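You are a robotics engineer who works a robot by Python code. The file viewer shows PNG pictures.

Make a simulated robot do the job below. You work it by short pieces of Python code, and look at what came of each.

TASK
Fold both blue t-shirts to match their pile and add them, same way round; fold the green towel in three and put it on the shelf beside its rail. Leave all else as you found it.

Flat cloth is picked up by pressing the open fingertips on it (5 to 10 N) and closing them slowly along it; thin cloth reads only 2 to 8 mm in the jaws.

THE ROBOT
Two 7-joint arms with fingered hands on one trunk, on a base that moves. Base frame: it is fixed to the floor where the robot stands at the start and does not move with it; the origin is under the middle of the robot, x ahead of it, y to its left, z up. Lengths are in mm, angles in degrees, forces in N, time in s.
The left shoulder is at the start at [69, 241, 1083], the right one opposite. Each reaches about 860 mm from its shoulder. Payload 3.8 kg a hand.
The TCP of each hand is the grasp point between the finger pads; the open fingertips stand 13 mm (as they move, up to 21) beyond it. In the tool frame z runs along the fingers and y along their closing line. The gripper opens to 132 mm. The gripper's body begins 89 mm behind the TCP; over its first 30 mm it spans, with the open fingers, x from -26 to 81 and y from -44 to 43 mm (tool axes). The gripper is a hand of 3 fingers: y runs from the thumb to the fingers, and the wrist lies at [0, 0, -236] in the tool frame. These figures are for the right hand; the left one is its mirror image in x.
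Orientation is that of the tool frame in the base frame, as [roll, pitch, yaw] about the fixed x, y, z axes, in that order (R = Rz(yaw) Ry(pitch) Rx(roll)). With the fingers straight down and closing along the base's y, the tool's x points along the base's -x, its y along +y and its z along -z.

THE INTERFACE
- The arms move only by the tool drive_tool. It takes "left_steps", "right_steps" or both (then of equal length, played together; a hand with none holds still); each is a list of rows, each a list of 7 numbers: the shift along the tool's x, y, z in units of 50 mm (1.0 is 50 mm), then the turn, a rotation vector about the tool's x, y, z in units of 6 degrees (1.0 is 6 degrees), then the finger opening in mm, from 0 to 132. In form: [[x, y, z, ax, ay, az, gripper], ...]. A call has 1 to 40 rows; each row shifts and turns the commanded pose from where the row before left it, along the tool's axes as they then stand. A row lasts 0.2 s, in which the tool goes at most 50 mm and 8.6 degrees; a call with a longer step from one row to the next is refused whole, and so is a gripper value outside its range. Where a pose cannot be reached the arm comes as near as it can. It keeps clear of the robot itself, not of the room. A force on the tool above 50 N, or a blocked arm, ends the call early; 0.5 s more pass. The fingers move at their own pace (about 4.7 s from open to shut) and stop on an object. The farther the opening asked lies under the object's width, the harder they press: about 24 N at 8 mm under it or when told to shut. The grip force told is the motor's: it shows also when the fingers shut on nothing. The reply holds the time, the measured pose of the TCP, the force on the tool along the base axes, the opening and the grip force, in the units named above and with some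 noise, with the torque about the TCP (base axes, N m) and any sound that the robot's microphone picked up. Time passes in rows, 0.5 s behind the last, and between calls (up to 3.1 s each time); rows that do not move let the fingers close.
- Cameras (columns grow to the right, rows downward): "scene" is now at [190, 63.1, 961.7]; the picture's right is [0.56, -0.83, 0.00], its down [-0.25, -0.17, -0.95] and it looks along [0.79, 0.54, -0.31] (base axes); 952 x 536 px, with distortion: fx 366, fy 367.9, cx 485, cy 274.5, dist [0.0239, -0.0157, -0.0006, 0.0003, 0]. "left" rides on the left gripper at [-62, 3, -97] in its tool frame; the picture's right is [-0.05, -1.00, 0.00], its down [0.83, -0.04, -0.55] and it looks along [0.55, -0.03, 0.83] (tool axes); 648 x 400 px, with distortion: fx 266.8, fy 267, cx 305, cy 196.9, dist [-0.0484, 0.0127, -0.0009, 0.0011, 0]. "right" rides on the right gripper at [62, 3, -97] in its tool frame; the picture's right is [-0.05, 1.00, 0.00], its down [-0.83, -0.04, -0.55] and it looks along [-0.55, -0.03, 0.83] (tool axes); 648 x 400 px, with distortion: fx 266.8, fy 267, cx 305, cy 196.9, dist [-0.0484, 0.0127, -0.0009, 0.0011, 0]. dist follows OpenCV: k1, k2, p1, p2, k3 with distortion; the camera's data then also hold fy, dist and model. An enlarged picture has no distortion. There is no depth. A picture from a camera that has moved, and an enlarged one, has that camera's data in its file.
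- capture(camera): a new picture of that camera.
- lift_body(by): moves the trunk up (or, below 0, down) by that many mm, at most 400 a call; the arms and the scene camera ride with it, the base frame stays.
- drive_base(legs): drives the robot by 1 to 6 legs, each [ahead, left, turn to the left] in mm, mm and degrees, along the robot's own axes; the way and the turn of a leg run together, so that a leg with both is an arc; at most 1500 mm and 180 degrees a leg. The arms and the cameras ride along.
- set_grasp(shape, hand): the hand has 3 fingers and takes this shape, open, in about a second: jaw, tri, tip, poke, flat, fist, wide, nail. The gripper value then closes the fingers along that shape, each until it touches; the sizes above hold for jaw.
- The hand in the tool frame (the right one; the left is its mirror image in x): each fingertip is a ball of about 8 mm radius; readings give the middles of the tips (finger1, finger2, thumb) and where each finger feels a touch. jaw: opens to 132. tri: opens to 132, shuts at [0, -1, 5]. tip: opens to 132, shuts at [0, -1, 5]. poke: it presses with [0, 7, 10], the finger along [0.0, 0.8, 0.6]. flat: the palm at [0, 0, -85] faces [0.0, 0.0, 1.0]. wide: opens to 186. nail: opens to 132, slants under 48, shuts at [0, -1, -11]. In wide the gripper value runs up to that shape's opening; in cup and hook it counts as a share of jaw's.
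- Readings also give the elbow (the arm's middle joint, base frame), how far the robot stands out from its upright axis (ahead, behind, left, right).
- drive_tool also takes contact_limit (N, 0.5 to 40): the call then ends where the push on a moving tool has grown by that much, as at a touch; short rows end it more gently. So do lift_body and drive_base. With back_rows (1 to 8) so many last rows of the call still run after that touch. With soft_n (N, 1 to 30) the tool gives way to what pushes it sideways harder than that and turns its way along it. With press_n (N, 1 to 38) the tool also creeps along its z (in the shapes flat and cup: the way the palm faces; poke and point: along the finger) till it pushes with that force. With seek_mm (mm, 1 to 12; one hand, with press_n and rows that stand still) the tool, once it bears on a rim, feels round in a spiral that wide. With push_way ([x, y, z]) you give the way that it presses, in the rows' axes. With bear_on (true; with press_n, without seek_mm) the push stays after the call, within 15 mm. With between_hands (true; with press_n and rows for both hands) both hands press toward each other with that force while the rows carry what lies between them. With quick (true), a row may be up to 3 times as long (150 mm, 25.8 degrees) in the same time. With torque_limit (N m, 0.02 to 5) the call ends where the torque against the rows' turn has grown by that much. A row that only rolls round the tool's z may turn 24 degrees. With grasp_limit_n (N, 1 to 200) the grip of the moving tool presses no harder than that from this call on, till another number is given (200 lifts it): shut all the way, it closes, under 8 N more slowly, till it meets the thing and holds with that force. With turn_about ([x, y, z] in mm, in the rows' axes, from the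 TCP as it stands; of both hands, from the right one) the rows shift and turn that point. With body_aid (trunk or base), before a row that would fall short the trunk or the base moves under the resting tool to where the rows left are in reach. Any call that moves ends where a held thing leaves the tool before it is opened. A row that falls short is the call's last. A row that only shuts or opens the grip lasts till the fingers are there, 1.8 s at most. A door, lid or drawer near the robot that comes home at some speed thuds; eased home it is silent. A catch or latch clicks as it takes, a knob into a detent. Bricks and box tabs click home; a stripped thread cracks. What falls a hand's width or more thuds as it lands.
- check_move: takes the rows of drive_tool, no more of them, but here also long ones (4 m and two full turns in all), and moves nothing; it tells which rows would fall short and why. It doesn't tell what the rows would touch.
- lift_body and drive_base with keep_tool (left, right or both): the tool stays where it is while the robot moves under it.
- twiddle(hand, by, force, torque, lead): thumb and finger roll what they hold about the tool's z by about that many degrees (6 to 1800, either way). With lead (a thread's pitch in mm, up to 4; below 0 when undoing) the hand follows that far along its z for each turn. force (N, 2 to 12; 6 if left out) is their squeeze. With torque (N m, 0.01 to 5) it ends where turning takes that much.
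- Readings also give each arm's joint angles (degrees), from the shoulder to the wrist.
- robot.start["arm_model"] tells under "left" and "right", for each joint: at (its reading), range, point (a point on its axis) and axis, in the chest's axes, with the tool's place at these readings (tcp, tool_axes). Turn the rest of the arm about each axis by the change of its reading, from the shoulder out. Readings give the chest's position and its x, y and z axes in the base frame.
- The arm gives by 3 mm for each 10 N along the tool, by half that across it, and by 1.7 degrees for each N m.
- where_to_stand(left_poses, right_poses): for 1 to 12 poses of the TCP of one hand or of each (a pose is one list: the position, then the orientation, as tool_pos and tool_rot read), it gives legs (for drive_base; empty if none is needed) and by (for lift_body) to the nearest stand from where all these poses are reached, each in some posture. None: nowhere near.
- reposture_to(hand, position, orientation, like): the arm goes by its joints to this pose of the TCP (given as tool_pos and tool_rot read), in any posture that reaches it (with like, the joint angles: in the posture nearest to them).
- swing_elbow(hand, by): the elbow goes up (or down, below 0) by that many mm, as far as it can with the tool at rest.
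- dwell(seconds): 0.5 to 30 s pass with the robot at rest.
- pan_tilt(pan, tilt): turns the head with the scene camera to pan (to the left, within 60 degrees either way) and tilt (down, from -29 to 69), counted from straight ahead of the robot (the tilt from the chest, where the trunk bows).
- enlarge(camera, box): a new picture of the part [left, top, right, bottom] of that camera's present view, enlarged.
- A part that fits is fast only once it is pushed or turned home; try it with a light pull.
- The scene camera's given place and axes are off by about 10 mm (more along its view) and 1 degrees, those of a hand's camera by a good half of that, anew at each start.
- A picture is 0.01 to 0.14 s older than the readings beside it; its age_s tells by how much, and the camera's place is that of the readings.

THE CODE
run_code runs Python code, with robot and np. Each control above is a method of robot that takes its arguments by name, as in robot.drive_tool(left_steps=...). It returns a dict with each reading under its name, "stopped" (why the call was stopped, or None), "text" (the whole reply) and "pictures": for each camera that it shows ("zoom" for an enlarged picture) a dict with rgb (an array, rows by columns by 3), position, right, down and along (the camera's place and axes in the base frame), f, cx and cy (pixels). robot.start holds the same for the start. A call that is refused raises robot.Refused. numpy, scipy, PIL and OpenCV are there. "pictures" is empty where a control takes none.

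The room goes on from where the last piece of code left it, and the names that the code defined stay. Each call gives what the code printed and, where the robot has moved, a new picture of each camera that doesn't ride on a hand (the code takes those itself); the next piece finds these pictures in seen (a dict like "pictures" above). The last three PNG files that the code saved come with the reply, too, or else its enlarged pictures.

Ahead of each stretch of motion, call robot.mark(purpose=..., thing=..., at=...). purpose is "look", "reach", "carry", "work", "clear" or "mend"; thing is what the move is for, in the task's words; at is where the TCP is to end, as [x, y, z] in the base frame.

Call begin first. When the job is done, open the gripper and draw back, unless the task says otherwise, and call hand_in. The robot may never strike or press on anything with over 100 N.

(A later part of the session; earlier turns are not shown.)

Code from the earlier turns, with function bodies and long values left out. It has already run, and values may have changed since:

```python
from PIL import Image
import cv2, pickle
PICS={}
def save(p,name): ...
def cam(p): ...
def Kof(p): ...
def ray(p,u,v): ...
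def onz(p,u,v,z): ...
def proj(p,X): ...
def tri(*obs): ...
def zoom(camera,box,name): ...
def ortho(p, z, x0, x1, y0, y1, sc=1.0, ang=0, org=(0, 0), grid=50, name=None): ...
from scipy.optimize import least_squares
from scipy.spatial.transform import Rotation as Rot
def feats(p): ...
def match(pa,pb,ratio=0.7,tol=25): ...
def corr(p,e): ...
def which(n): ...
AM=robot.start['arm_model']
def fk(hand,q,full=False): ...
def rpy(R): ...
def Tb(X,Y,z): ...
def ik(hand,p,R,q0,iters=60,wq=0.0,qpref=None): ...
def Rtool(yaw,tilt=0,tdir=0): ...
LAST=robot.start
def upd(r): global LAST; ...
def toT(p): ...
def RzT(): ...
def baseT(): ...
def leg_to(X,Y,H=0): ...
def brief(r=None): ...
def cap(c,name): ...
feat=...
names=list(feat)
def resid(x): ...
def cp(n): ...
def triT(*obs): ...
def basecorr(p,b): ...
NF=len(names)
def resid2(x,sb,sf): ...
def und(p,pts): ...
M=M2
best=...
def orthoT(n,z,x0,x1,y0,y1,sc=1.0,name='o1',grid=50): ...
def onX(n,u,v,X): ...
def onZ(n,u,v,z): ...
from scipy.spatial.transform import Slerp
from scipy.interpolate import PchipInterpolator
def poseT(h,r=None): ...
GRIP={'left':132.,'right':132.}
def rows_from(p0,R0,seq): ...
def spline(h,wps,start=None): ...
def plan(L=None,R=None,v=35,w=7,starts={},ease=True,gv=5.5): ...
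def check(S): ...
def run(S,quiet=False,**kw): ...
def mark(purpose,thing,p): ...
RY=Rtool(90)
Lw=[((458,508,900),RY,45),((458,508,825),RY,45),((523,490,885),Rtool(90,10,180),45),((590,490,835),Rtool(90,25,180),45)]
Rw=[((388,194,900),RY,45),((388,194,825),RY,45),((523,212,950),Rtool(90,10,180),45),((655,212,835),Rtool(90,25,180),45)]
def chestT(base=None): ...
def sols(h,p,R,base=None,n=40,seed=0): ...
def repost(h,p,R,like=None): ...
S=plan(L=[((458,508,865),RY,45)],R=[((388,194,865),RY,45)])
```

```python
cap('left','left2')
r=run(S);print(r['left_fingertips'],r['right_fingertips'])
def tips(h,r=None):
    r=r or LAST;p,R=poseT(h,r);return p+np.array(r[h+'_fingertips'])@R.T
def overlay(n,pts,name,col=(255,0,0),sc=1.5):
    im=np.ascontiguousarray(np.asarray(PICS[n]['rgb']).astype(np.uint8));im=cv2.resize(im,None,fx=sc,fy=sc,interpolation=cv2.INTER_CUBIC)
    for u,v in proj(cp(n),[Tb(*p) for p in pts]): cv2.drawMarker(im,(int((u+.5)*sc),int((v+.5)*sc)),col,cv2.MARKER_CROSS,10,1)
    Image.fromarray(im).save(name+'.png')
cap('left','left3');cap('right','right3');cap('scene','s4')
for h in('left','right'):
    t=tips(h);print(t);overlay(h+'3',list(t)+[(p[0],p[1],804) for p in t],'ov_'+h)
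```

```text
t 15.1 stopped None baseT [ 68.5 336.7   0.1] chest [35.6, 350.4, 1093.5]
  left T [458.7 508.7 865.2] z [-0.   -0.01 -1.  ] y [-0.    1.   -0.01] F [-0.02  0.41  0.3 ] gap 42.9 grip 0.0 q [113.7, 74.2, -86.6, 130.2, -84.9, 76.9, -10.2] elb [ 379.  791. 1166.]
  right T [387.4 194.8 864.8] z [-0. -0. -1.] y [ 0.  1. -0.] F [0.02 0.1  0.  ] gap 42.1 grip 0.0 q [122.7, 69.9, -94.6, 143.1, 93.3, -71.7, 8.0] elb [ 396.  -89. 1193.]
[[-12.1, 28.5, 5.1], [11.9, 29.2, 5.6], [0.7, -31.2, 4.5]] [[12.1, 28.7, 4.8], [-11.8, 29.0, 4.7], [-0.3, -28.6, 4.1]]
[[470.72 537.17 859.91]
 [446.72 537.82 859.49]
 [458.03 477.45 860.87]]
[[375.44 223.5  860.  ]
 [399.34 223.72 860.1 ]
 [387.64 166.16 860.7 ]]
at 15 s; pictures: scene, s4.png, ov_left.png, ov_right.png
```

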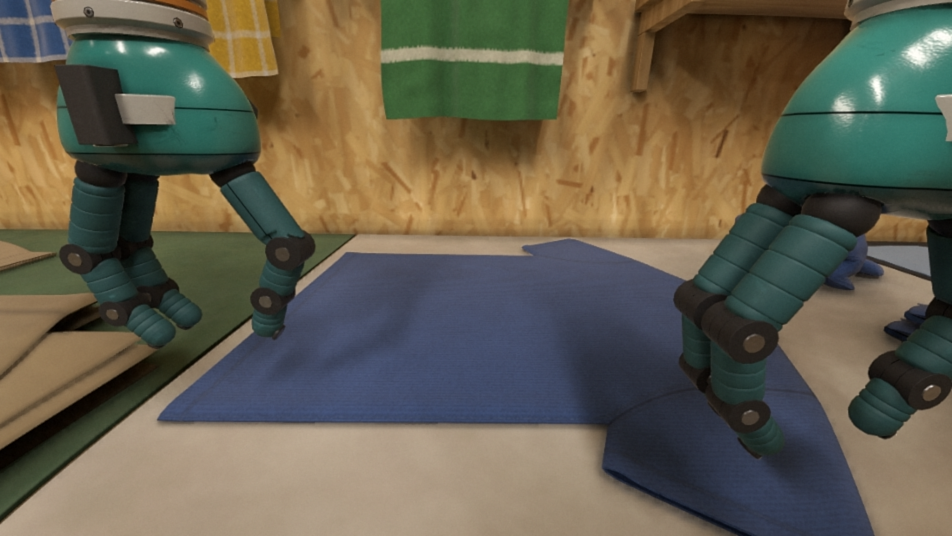

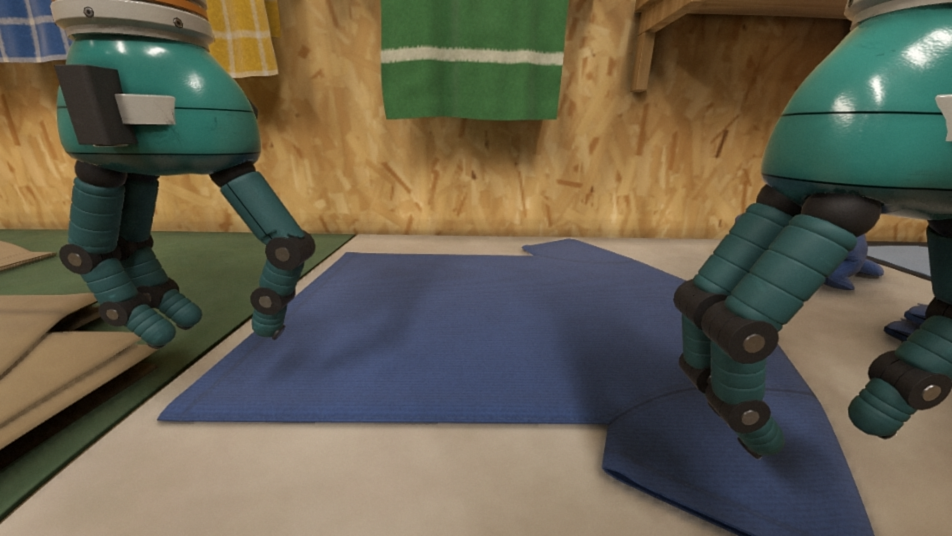

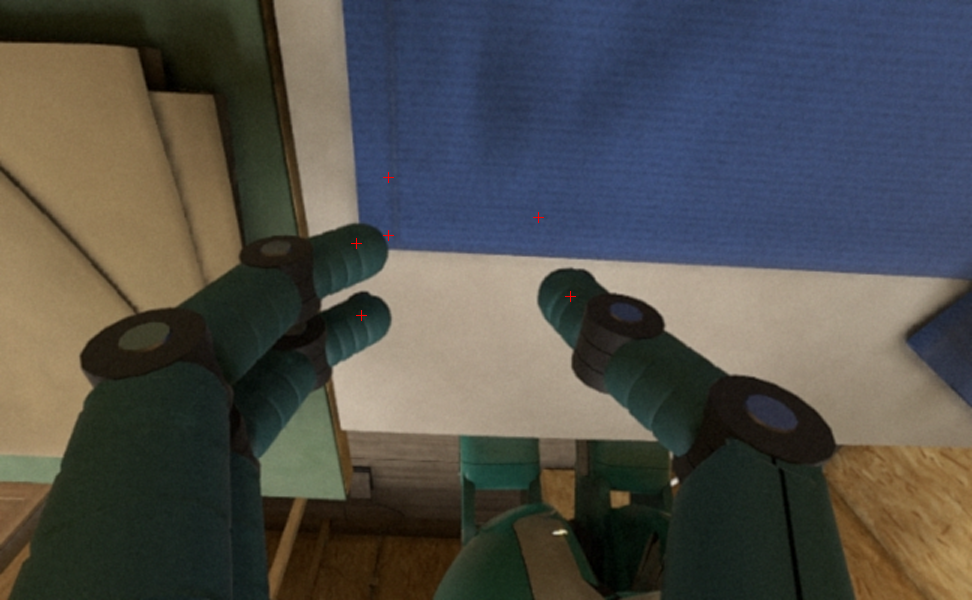

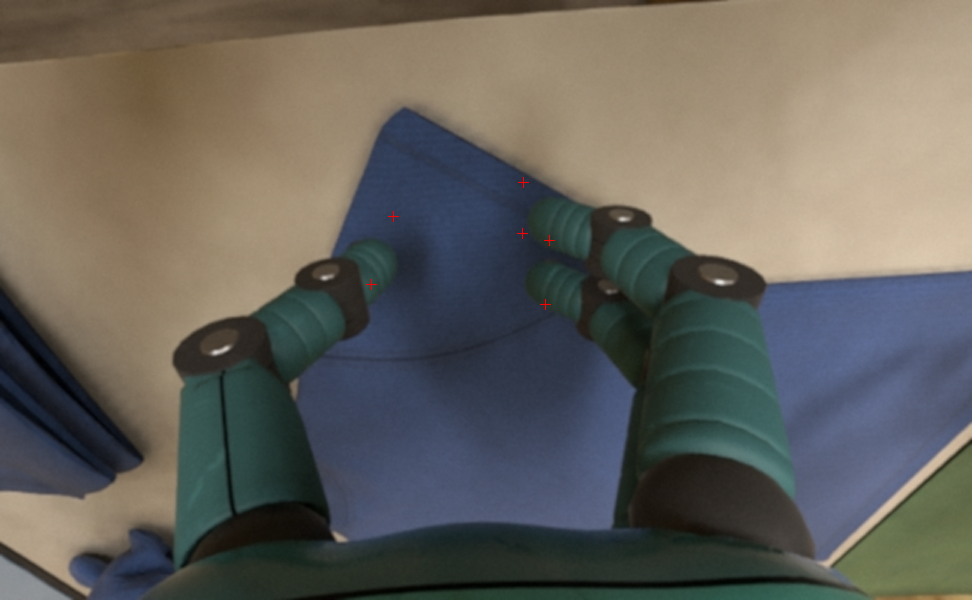

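```python
TIPOBS={'right3':(tips('right'),np.array([[551,218],[549,282],[374,262]])/1.5-0.5),'left3':(tips('left'),np.array([[364,248],[367,315],[564,294]])/1.5-0.5)}
feat['slv_tip_n'].append(('right3',404/1.5-.5,107/1.5-.5))
feat['slv_hem_n'].append(('left3',906/1.5-.5,341/1.5-.5))
feat['tab_fl'].append(('left3',341/1.5-.5,429/1.5-.5))
PN=['s0','s1','s2','s3','right0','left0','right1','left1','right3','left3']
def resid3(x):
    E=x[:18].reshape(3,6); zt=x[18]; b=x[19+2*NF:22+2*NF]; dp=x[22+2*NF:].reshape(-1,3)
    P={};r=[]
    for n in PN:
        q=corr(PICS[n],E[which(n)])
        if n in TIPOBS:
            t,uv=TIPOBS[n];r+=list(((proj(q,[Tb(*a) for a in t])-uv)/1.5).ravel())
        if n[0]!='s': q['position']=q['position']+dp[{'right0':0,'right1':0,'left0':1,'left1':1,'right3':2,'left3':3}[n]]
        P[n]=basecorr(q,b) if n in('s0','s1','s2','right0','left0') else q
    for (a,bb),L in M.items():
        for o in L[::8]:
            o1,w1=ray(P[a],*o[0]);o2,w2=ray(P[bb],*o[1])
            t=o2-o1;n=np.cross(t,w1);n/=np.linalg.norm(n)
            r.append(n@w2*366/1.0)
    for i,k in enumerate(names):
        X=np.array([x[19+2*i],x[20+2*i],zt+(0 if k.startswith('tab') else 3)])
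        for n,u,v in feat[k]: r+=list((proj(P[n],X)[0]-[u,v])/1.0)
    r+=list(E[0]/[0.7,0.7,0.7,7,7,14])+list(E[1]/[.45,.45,.45,4,4,7])+list(E[2]/[.45,.45,.45,4,4,7])+list(b/np.array([5,5,.5]))+list(dp.ravel()/2.5)
    return np.array(r)
s3_=least_squares(resid3,np.concatenate([best.x[:19+2*NF],np.zeros(15)]),loss='soft_l1',max_nfev=25)
print(round(s3_.cost,1));print(np.round(s3_.x[:18].reshape(3,6),2),s3_.x[18],s3_.x[-15:],s3_.fun[:12])
print({k:toT([s3_.x[19+2*i],s3_.x[20+2*i],0])[:2].round(0).tolist() for i,k in enumerate(names)})
ERR={'scene':s3_.x[:6],'right':s3_.x[6:12],'left':s3_.x[12:18]}
for h in('left','right'):
    t=tips(h);overlay(h+'3',list(t)+[(p[0],p[1],804) for p in t],'ov_'+h)
overlay('s4',list(tips('left'))+list(tips('right')),'ov_s',sc=1.2)
```

```text
45.0
[[ -0.62   0.83  -0.79  -8.36 -10.69 -29.42]
 [ -0.11   0.43   0.37  -2.18   8.92 -11.64]
 [ -0.1   -0.49  -0.66   0.45  -3.39  -0.39]] 802.4115738169867 [ 0.03  1.86  0.14 -2.85  0.17  0.69 -0.23  0.11 -0.98 -0.86 -0.73 -0.06  1.81  0.18 -1.78] [ 0.24 -0.28 -0.76  0.32  0.31  0.37 -0.31 -0.42  0.08 -0.31  0.27  1.36]
{'tab_fr': [323.0, -276.0], 'slv_tip_n': [348.0, 174.0], 'slv_hem_n': [409.0, 275.0], 'hem_n': [443.0, 551.0], 'tab_fl': [316.0, 574.0], 'col_n': [570.0, 56.0], 'col_f': [683.0, 58.0], 'tab_br': [936.0, -275.0], 'pit_n': [443.0, 262.0], 'hem_f': [799.0, 556.0], 'slv_tip_f': [903.0, 181.0], 'slv_hem_f': [845.0, 278.0], 'tab_bl': [923.0, 580.0]}
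at 15 s; pictures: ov_left.png, ov_right.png, ov_s.png
```

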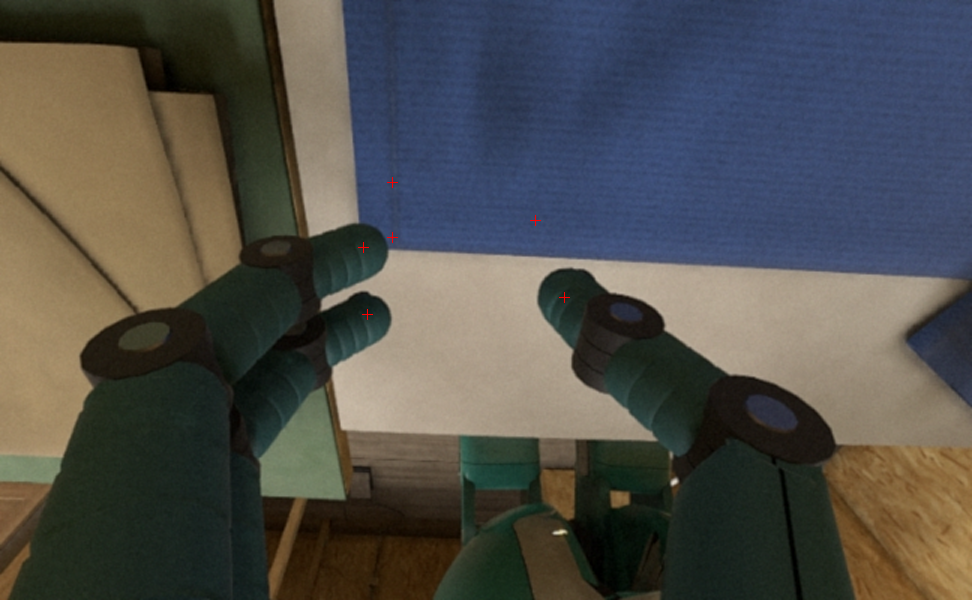

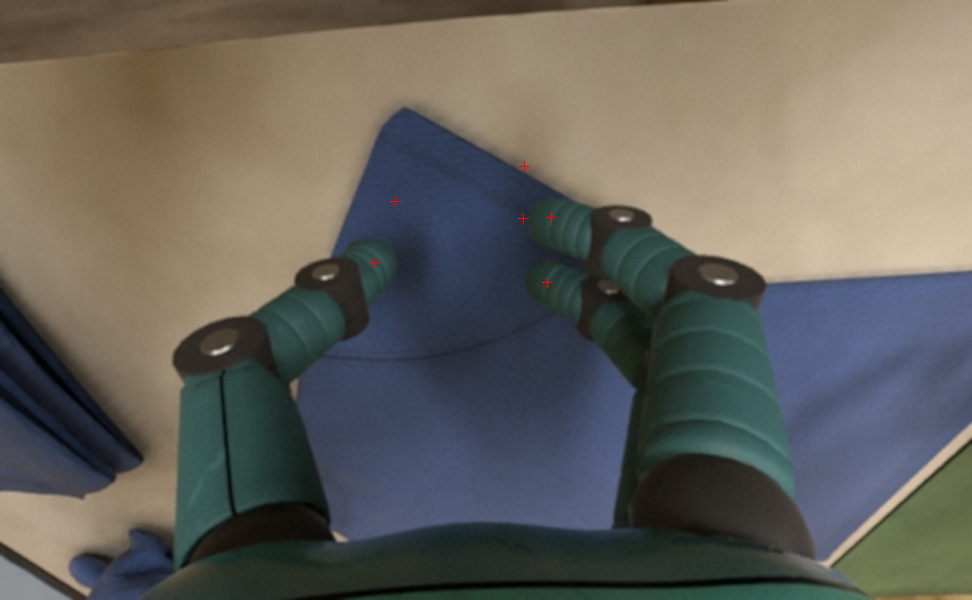

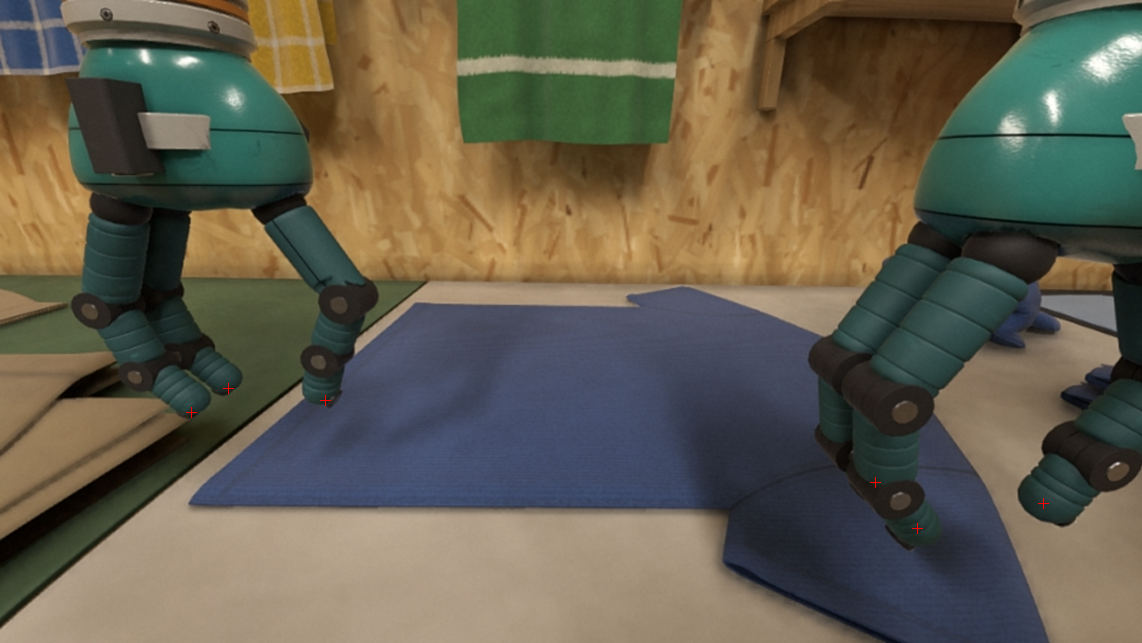

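```python
def hold(hs,n,g=None):
    return {h:[(*poseT(h),GRIP[h] if g is None else g)]*n for h in hs}
BOTH=('left','right')
S=plan(L=[((459,511,825),RY,45)],R=[((393,191,825),RY,45)],v=20)
r=run(S)
r=run(hold(BOTH,5),press_n=7);print(r['text'])
```

```text
t 16.4 stopped None baseT [ 68.5 336.7   0.1] chest [35.9, 350.3, 1092.2]
  left T [458.9 511.8 825.3] z [ 0.01  0.01 -1.  ] y [-0.    1.    0.01] F [-0.06  0.22  0.  ] gap 44.5 grip 0.1 q [109.3, 72.5, -88.8, 130.1, -91.7, 74.4, -8.5] elb [ 386.  789. 1144.]
  right T [392.9 191.1 824.5] z [-0. -0. -1.] y [-0.01  1.   -0.  ] F [-0.1   0.02  0.1 ] gap 45.5 grip 0.1 q [118.5, 68.0, -98.9, 141.7, 85.5, -68.9, 8.2] elb [ 406.  -87. 1170.]
t 17.7 stopped None baseT [ 68.5 336.7   0.1] chest [35.6, 350.3, 1092.3]
  left T [459.1 511.4 814. ] z [ 0.01  0.   -1.  ] y [-0.  1.  0.] F [0.24 1.18 3.7 ] gap 44.7 grip 0.1 q [107.8, 71.8, -89.4, 129.7, -93.6, 73.5, -8.2] elb [ 387.  788. 1137.]
  right T [392.8 191.5 814.1] z [ 0. -0. -1.] y [-0.01  1.   -0.  ] F [0.02 0.1  2.5 ] gap 45.5 grip 0.1 q [117.0, 67.2, -99.6, 141.3, 83.2, -68.4, 8.9] elb [ 408.  -86. 1163.]
t: 17.7
left_tool_pos: [349.0, 592.1, 814.0]
left_tool_rot: [179.8, 0.4, -168.6]
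left_force: [0.0, 1.2, 3.7]
left_mean force: [0.05, 0.41, 0.6]
left_wrist_torque: [-0.14, -0.06, 0.0]
left_finger_gap: 44.7
left_grip_force: 0.1
left_shape: jaw
left_fingertips: [[-11.7, 31.5, 5.5], [11.3, 31.0, 4.0], [0.7, -31.2, 4.5]]
left_joint angles: [107.8, 71.8, -89.4, 129.7, -93.6, 73.5, -8.2]
left_elbow: [224.1, 848.9, 1136.9]
right_tool_pos: [347.2, 265.4, 814.1]
right_tool_rot: [-180.0, 0.0, -168.3]
right_force: [0.0, 0.1, 2.5]
right_mean force: [-0.05, 0.25, 0.35]
right_wrist_torque: [0.03, 0.0, 0.01]
right_finger_gap: 45.5
right_grip_force: 0.1
right_shape: jaw
right_fingertips: [[12.4, 29.7, 5.2], [-12.1, 29.9, 5.2], [-0.2, -30.8, 4.1]]
right_joint angles: [117.0, 67.2, -99.6, 141.3, 83.2, -68.4, 8.9]
right_elbow: [417.1, -3.2, 1162.9]
left joints allow a turn about the tool's z of: [160.0, -180.0]
right joints allow a turn about the tool's z of: [160.0, -180.0]
trunk travel left (down, up): [-392.0, 89.0]
robot x, y, heading: [0.6, 343.6, 11.5]
stands out: [480.0, 280.0, 520.0, 500.0]
chest position: [35.6, 350.3, 1092.3]
chest axes: [[0.8891, 0.1832, -0.4195], [-0.2017, 0.9794, 0.0], [0.4108, 0.0846, 0.9078]]
head pan, tilt: [0.0, 19.9]
at 18 s; pictures: scene
```

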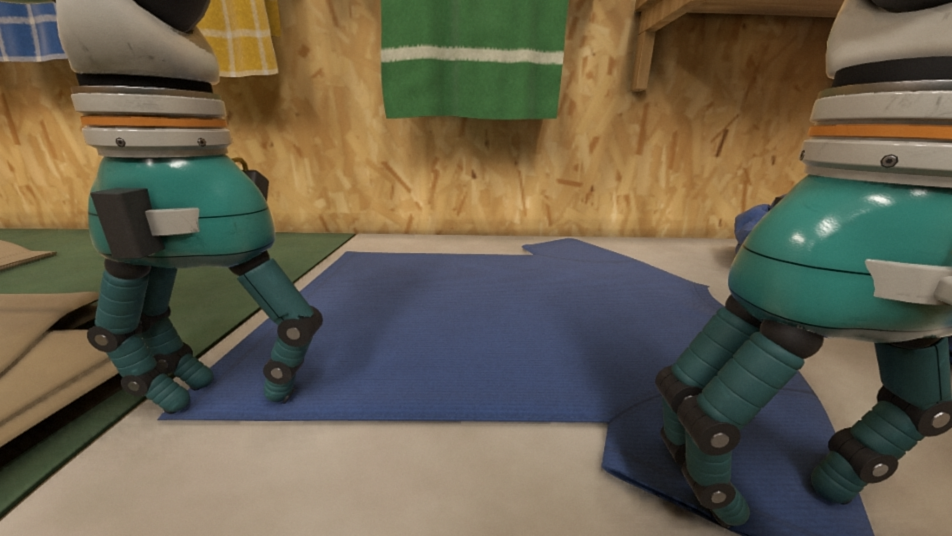

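```python
def pinch(shifts,g0=None,press=7,pre=3,post=4,step=4.0,**kw):
    S={}
    for h,d in shifts.items():
        p,R=poseT(h);G0=GRIP[h];d=np.array(d,float)
        gs=list(np.arange(G0-step,11.9,-step));
        seq=[(p,R,G0)]*pre+[(p+d*(G0-g)/G0,R,g) for g in gs]
        gl=gs[-1] if gs else G0
        seq+=[(p+d*(G0-gl*(1-k/3))/G0,R,0) for k in (1,2,3)]+[(p+d,R,0)]*post
        S[h]=seq
    n=max(len(s) for s in S.values())
    for h in S: S[h]=S[h]+[S[h][-1]]*(n-len(S[h]))
    return run(S,press_n=press,**kw)
mark('work','pinch the near edge of the flat blue t-shirt',(459,493,813))
r=pinch({'left':(0,-18,0),'right':(0,18,0)});print(r['left_fingertips'],r['right_fingertips'])
cap('left','left4');cap('right','right4');
```

```text
t 21.5 stopped None baseT [ 68.5 336.7   0.1] chest [35.3, 350.6, 1092.3]
  left T [459.6 496.6 811.4] z [ 0.01  0.01 -1.  ] y [0.   1.   0.01] F [-0.81  7.1   6.8 ] gap 9.1 grip 23.6 q [108.0, 68.3, -89.0, 128.7, -94.0, 74.6, -5.7] elb [ 401.  774. 1132.]
  right T [392.5 208.3 811.3] z [ 0. -0. -1.] y [-0.01  1.   -0.  ] F [ 0.31 -1.49  6.6 ] gap 8.8 grip 23.8 q [116.8, 63.3, -98.8, 139.9, 83.1, -68.9, 11.6] elb [ 422.  -68. 1158.]
[[-12.3, 7.9, 3.3], [11.6, 11.6, 2.7], [0.5, -3.7, -0.5]] [[12.0, 5.7, 1.7], [-11.7, 4.2, 1.9], [-0.4, -4.9, -0.8]]
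at 22 s; pictures: scene, left4.png, right4.png
```

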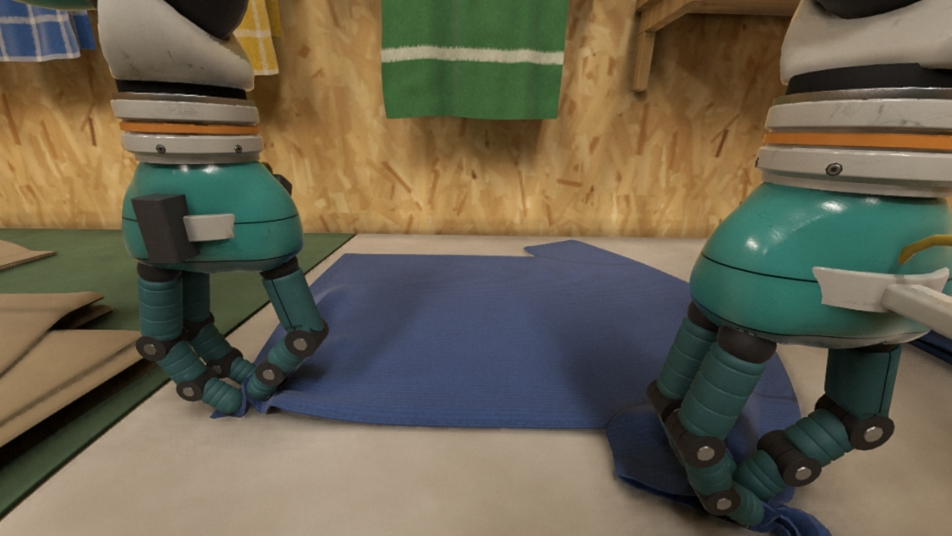

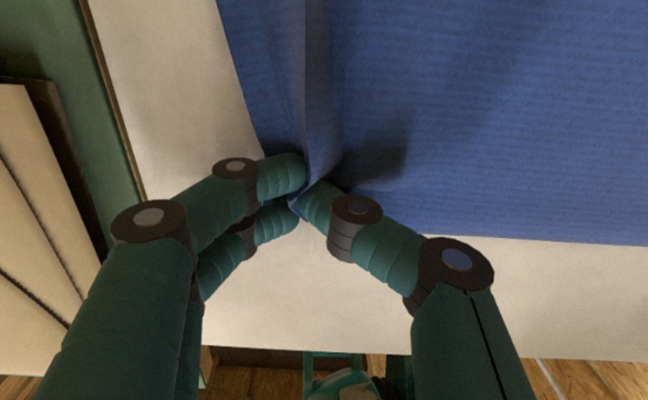

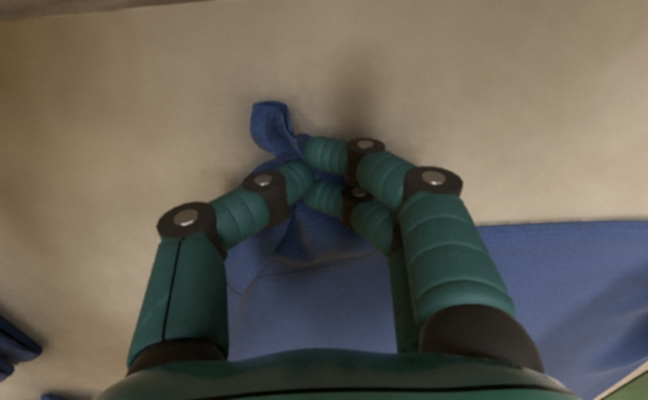

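```python
zoom('scene',[160,330,360,450],'z1');zoom('right',[220,80,420,280],'z2');p=cap('scene','s5');orthoT('s5',802,330,950,0,620,1.3,'o1');
```

```text
at 22 s; pictures: z2.png, s5.png, o1.png
```

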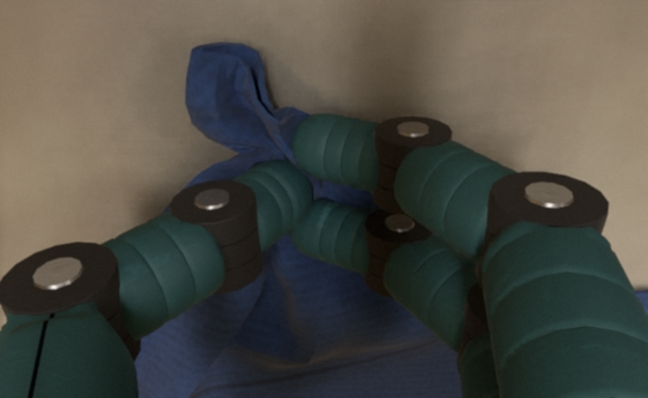

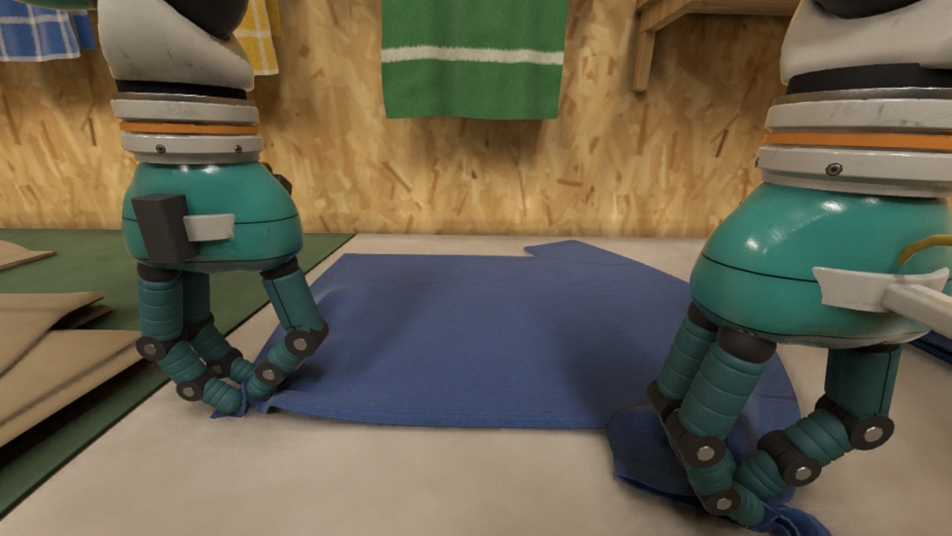

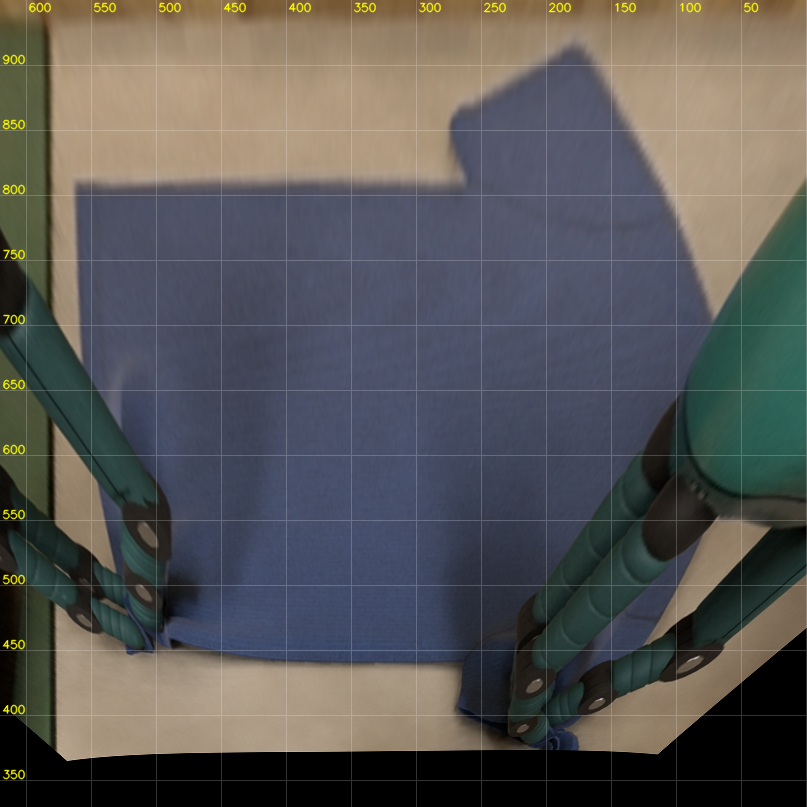

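```python
def arc(p0,p1,hgt,R0,R1,n=6,g=0):
    p0=np.array(p0,float);p1=np.array(p1,float);sl=Slerp([0,1],Rot.from_matrix([R0,R1]));out=[]
    for k in range(1,n+1):
        a=np.pi*k/n;s=(1-np.cos(a))/2;s=0.75*s+0.25*k/n
        p=p0+(p1-p0)*s;p[2]+=hgt*np.sin(a)
        out.append((p,sl(k/n).as_matrix(),g))
    return out
pl,Rl=poseT('left');pr,Rr=poseT('right')
Re=Rtool(90,20,180)
S=plan(L=arc(pl,(570,497,830),42,Rl,Re),R=arc(pr,(637,207,832),92,Rr,Re),v=20)
print(len(S['left']),check(S))
mark('work','fold the near side of the flat blue t-shirt',(570,497,830))
r=run(S)
cap('left','left5');cap('right','right5');p=cap('scene','s6');orthoT('s6',806,330,950,0,620,1.3,'o1');
```

```text
18 every row is in reach
left fingertips at the last pose, as now bent (base frame): [[469.0, 607.0, 820.0], [446.0, 605.0, 828.0], [461.0, 593.0, 827.0]]
right fingertips at the last pose, as now bent (base frame): [[571.0, 332.0, 831.0], [594.0, 334.0, 823.0], [585.0, 322.0, 829.0]]
t 23.6 stopped stopped in row 9 (left hand): the held thing left the tool; the commanded pose is now the measured one baseT [ 68.5 336.7   0.1] chest [35.6, 350.3, 1093.4]
  left T [505.6 494.1 858.3] z [-0.15 -0.01 -0.99] y [-0.    1.   -0.01] F [ 0.14  0.18 -0.1 ] gap 0.0 grip 18.7 q [111.1, 65.7, -84.5, 111.3, -76.5, 82.1, -22.1] elb [ 410.  759. 1145.]
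  right T [496.8 207.9 907.6] z [-0.16  0.   -0.99] y [-0.  1.  0.] F [-0.28 -0.35  0.  ] gap 0.0 grip 24.3 q [123.2, 64.1, -90.5, 111.7, 111.9, -81.5, -19.5] elb [ 416.  -62. 1193.]
at 24 s; pictures: scene, right5.png, s6.png, o1.png
```

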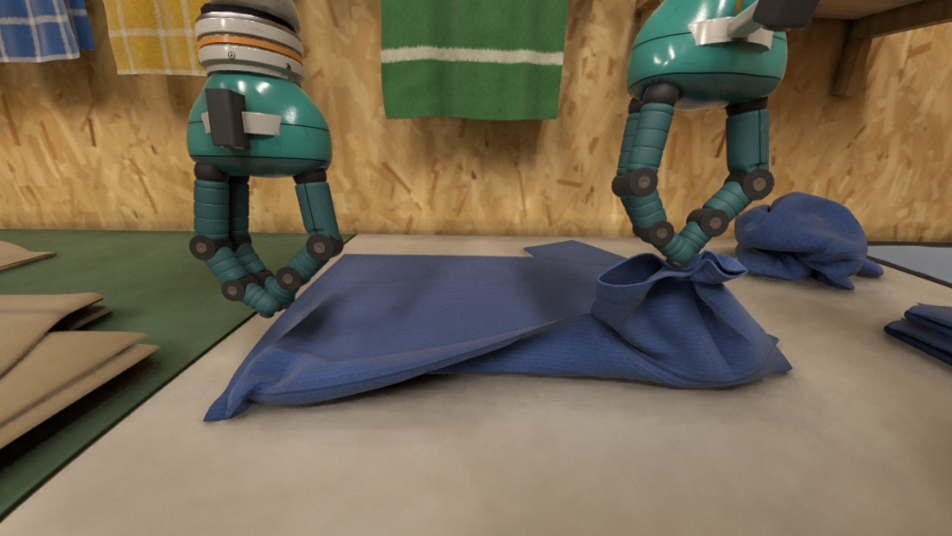

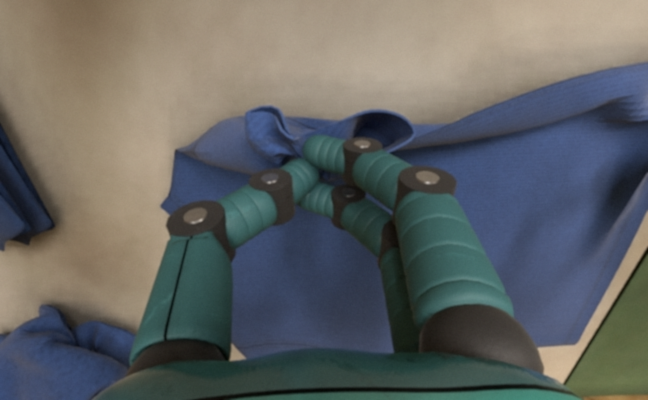

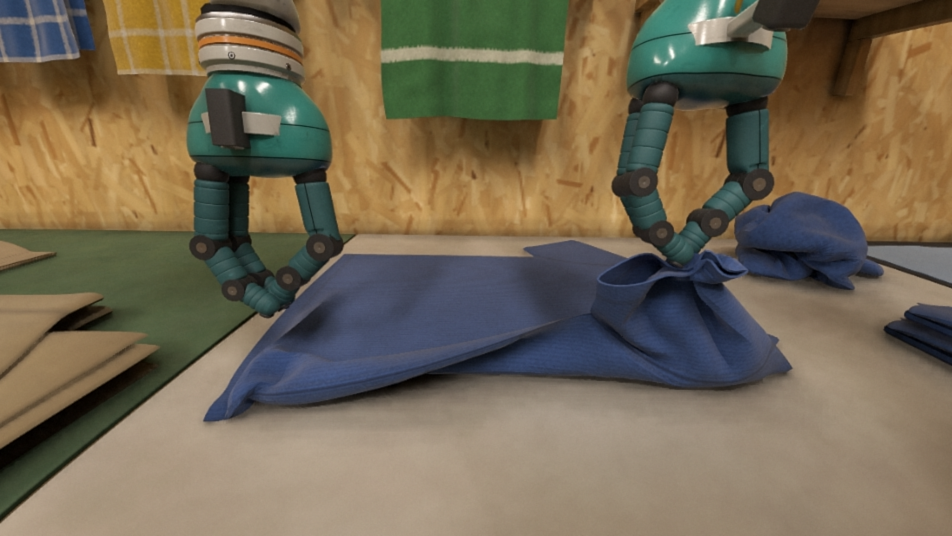

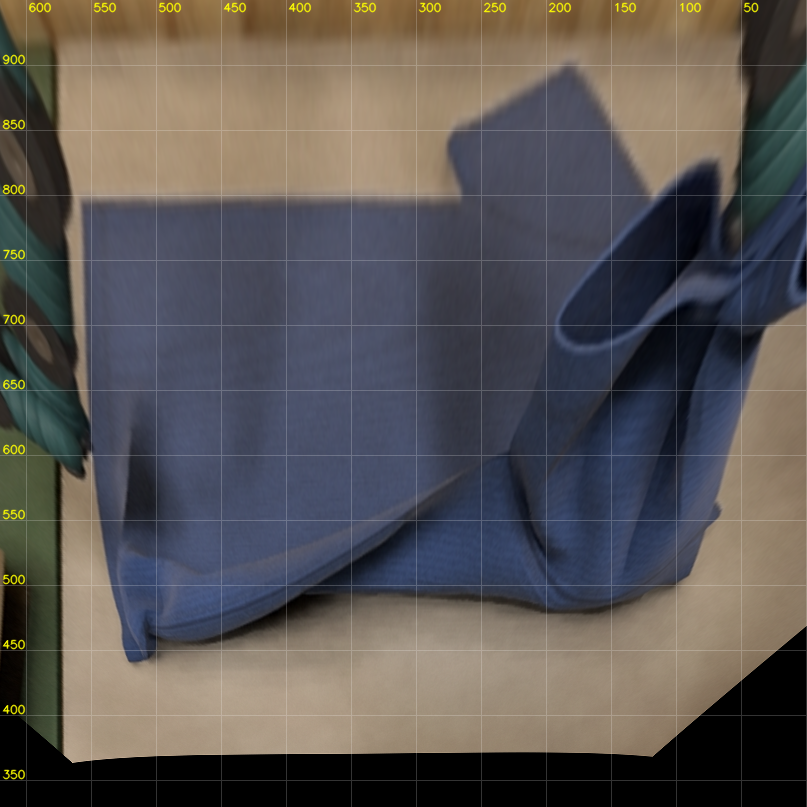

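```python
print(LAST['text'])
zoom('scene',[170,270,410,440],'z1');zoom('scene',[580,200,820,400],'z2');save(PICS['left5'],'left5')
```

```text
t: 23.6
left_tool_pos: [398.0, 584.3, 858.3]
left_tool_rot: [-179.7, -8.8, -168.6]
left_force: [0.1, 0.2, -0.1]
left_wrist_torque: [-0.04, 0.01, 0.0]
left_finger_gap: 0.0
left_grip_force: 18.7
left_shape: jaw
left_fingertips: [[-12.5, 3.2, 3.9], [12.5, 3.4, 2.7], [0.6, 1.2, -0.1]]
left_joint angles: [111.1, 65.7, -84.5, 111.3, -76.5, 82.1, -22.1]
left_elbow: [251.8, 824.9, 1144.9]
right_tool_pos: [445.9, 302.0, 907.6]
right_tool_rot: [179.9, -9.0, -168.5]
right_force: [-0.2, -0.4, 0.0]
right_wrist_torque: [0.08, -0.07, -0.01]
right_finger_gap: 0.0
right_grip_force: 24.3
right_shape: jaw
right_fingertips: [[11.9, 5.6, 3.9], [-11.9, -0.4, 2.8], [0.5, -3.5, 0.5]]
right_joint angles: [123.2, 64.1, -90.5, 111.7, 111.9, -81.5, -19.5]
right_elbow: [419.9, 21.1, 1193.1]
left joints allow a turn about the tool's z of: [150.0, -200.0]
right joints allow a turn about the tool's z of: [220.0, -150.0]
trunk travel left (down, up): [-393.0, 89.0]
robot x, y, heading: [0.6, 343.6, 11.5]
stands out: [550.0, 280.0, 490.0, 470.0]
chest position: [35.6, 350.3, 1093.4]
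chest axes: [[0.8897, 0.1832, -0.4182], [-0.2017, 0.9794, -0.0001], [0.4095, 0.0844, 0.9084]]
head pan, tilt: [0.0, 19.9]
stopped in row 9 (left hand): the held thing left the tool; the commanded pose is now the measured one
at 24 s; pictures: z1.png, z2.png, left5.png
```

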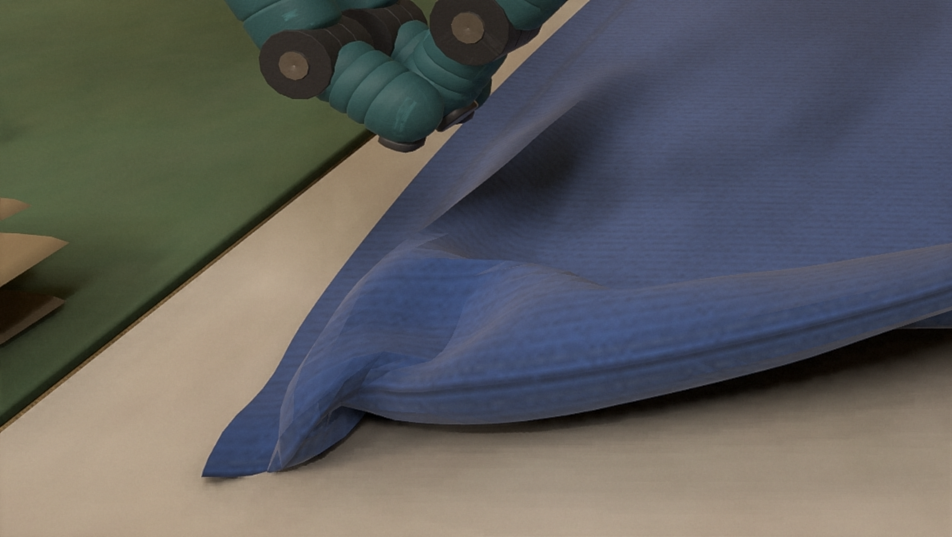

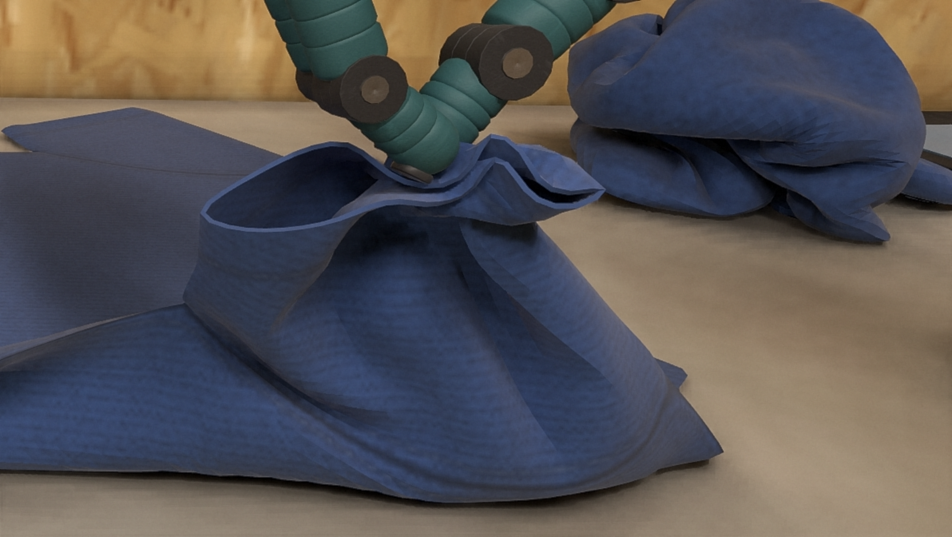

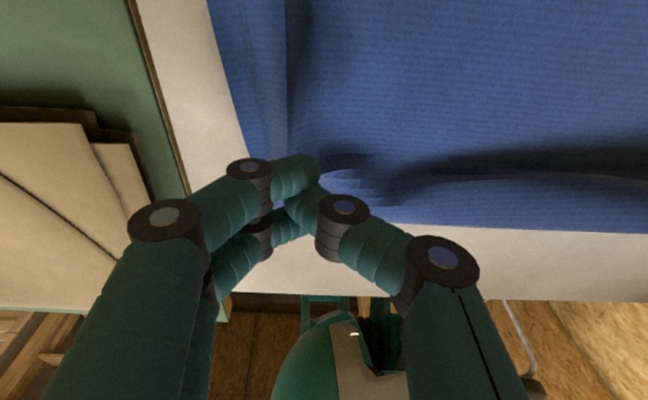

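```python
mark('mend','hem corner of the flat blue t-shirt',(465,500,815))
r=upd(robot.set_grasp(shape='tip',hand='left'));GRIP['left']=132.;brief();print(r['left_fingertips'],r['left_shape'])
cap('left','left6');orthoT('left6',806,380,680,380,620,3,'o1',grid=20);
```

```text
t 24.7 stopped None baseT [ 68.5 336.7   0.1] chest [35.7, 350.2, 1093.4]
  left T [505.7 494.1 858.4] z [-0.15 -0.01 -0.99] y [-0.    1.   -0.01] F [-0.12  0.43  0.3 ] gap 132.1 grip 0.1 q [111.1, 65.7, -84.5, 111.3, -76.5, 82.1, -22.1] elb [ 410.  759. 1145.]
  right T [496.9 207.7 907.6] z [-0.15  0.   -0.99] y [0. 1. 0.] F [-0.33 -0.14 -0.1 ] gap 0.0 grip 23.9 q [123.2, 64.1, -90.5, 111.8, 111.8, -81.4, -19.5] elb [ 416.  -62. 1193.]
[[-11.4, 72.0, 6.2], [12.7, 68.1, 8.5], [0.0, -73.0, 5.0]] tip
at 25 s; pictures: scene, left6.png, o1.png
```

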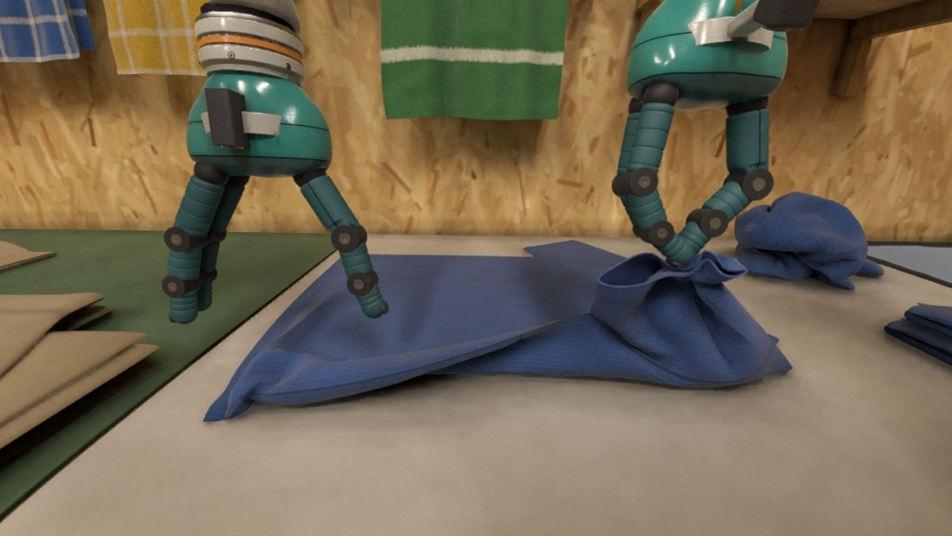

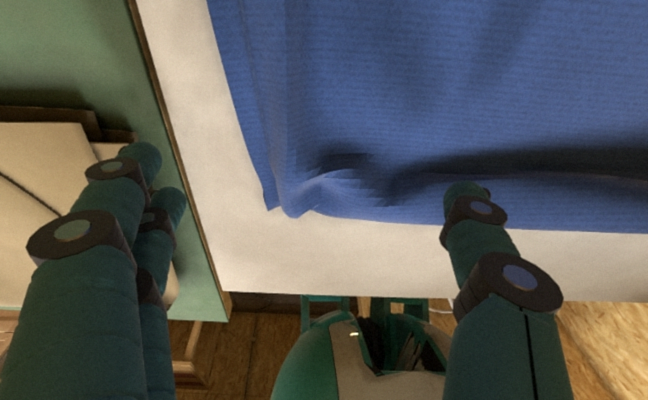

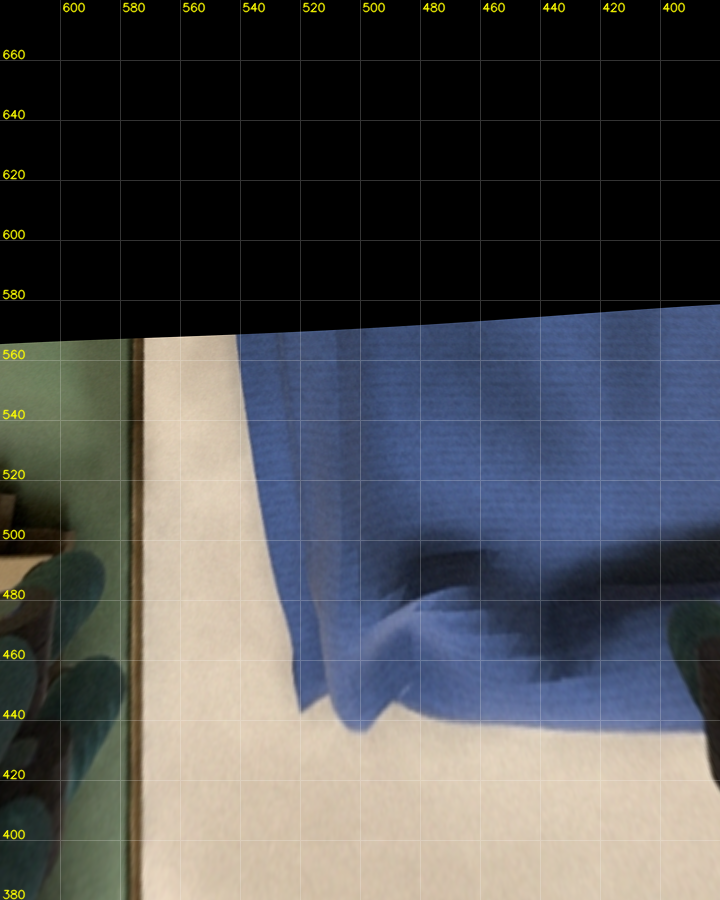

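```python
S=plan(L=[((470,487,850),RY,70),((467,486,822),RY,60)],v=20,gv=7)
r=run(S);print(r['left_fingertips'])
cap('left','left7');t=tips('left');overlay('left7',list(t)+[(p[0],p[1],803) for p in t],'ov_left')
```

```text
t 27.6 stopped None baseT [ 68.5 336.7   0.1] chest [35.6, 350.3, 1093.4]
  left T [467.  486.  821.3] z [ 0. -0. -1.] y [-0.  1. -0.] F [-0.41  0.49 -0.1 ] gap 58.0 grip 0.0 q [107.6, 67.2, -86.5, 126.8, -92.1, 75.6, -6.5] elb [ 404.  769. 1132.]
  right T [496.8 207.8 907.6] z [-0.15  0.   -0.99] y [0. 1. 0.] F [-0.39  0.08 -0.1 ] gap 0.0 grip 23.9 q [123.2, 64.1, -90.5, 111.8, 111.8, -81.4, -19.5] elb [ 416.  -62. 1193.]
[[-11.9, 37.9, 4.7], [11.4, 36.9, 5.2], [-0.5, -38.2, 3.8]]
at 28 s; pictures: scene, left7.png, ov_left.png
```

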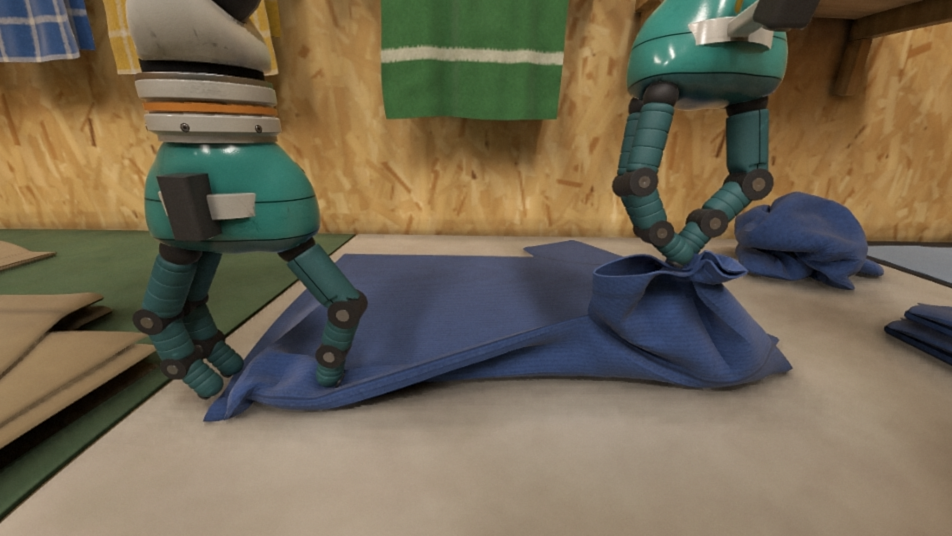

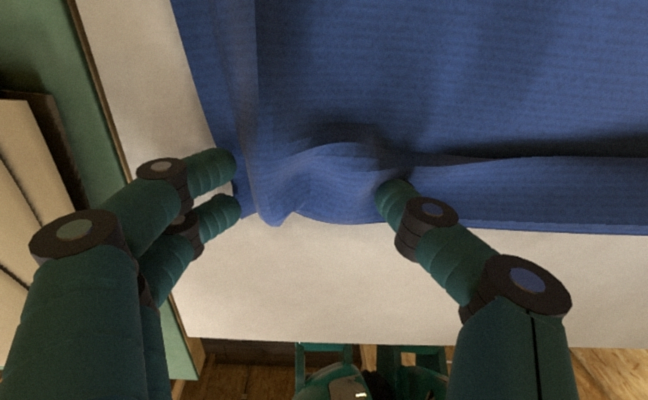

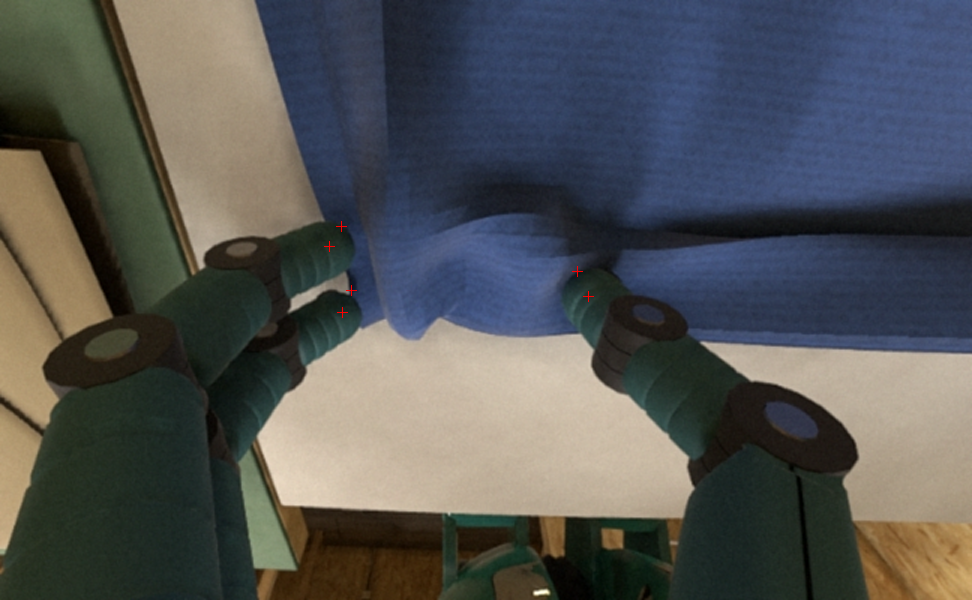

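```python
r=pinch({'left':(0,-20,0)},pre=5,press=7);print(r['left_fingertips'])
cap('left','left8');zoom('scene',[200,320,380,440],'z1');
```

```text
t 32.8 stopped None baseT [ 68.5 336.7   0.1] chest [35.0, 351.0, 1093.1]
  left T [466.2 471.  812.3] z [-0.    0.01 -1.  ] y [0.   1.   0.01] F [-1.69  9.83  7.8 ] gap 13.3 grip 23.9 q [107.2, 63.2, -86.6, 125.3, -93.3, 76.6, -4.3] elb [ 417.  752. 1123.]
  right T [496.4 208.5 907.8] z [-0.15  0.   -0.99] y [0. 1. 0.] F [-0.41  0.49 -0.2 ] gap 0.0 grip 24.5 q [123.2, 64.1, -90.5, 111.8, 111.8, -81.4, -19.5] elb [ 416.  -62. 1193.]
[[-12.3, 9.4, 2.2], [12.1, 16.6, 5.0], [-0.2, -6.4, 0.0]]
at 33 s; pictures: scene, left8.png, z1.png
```

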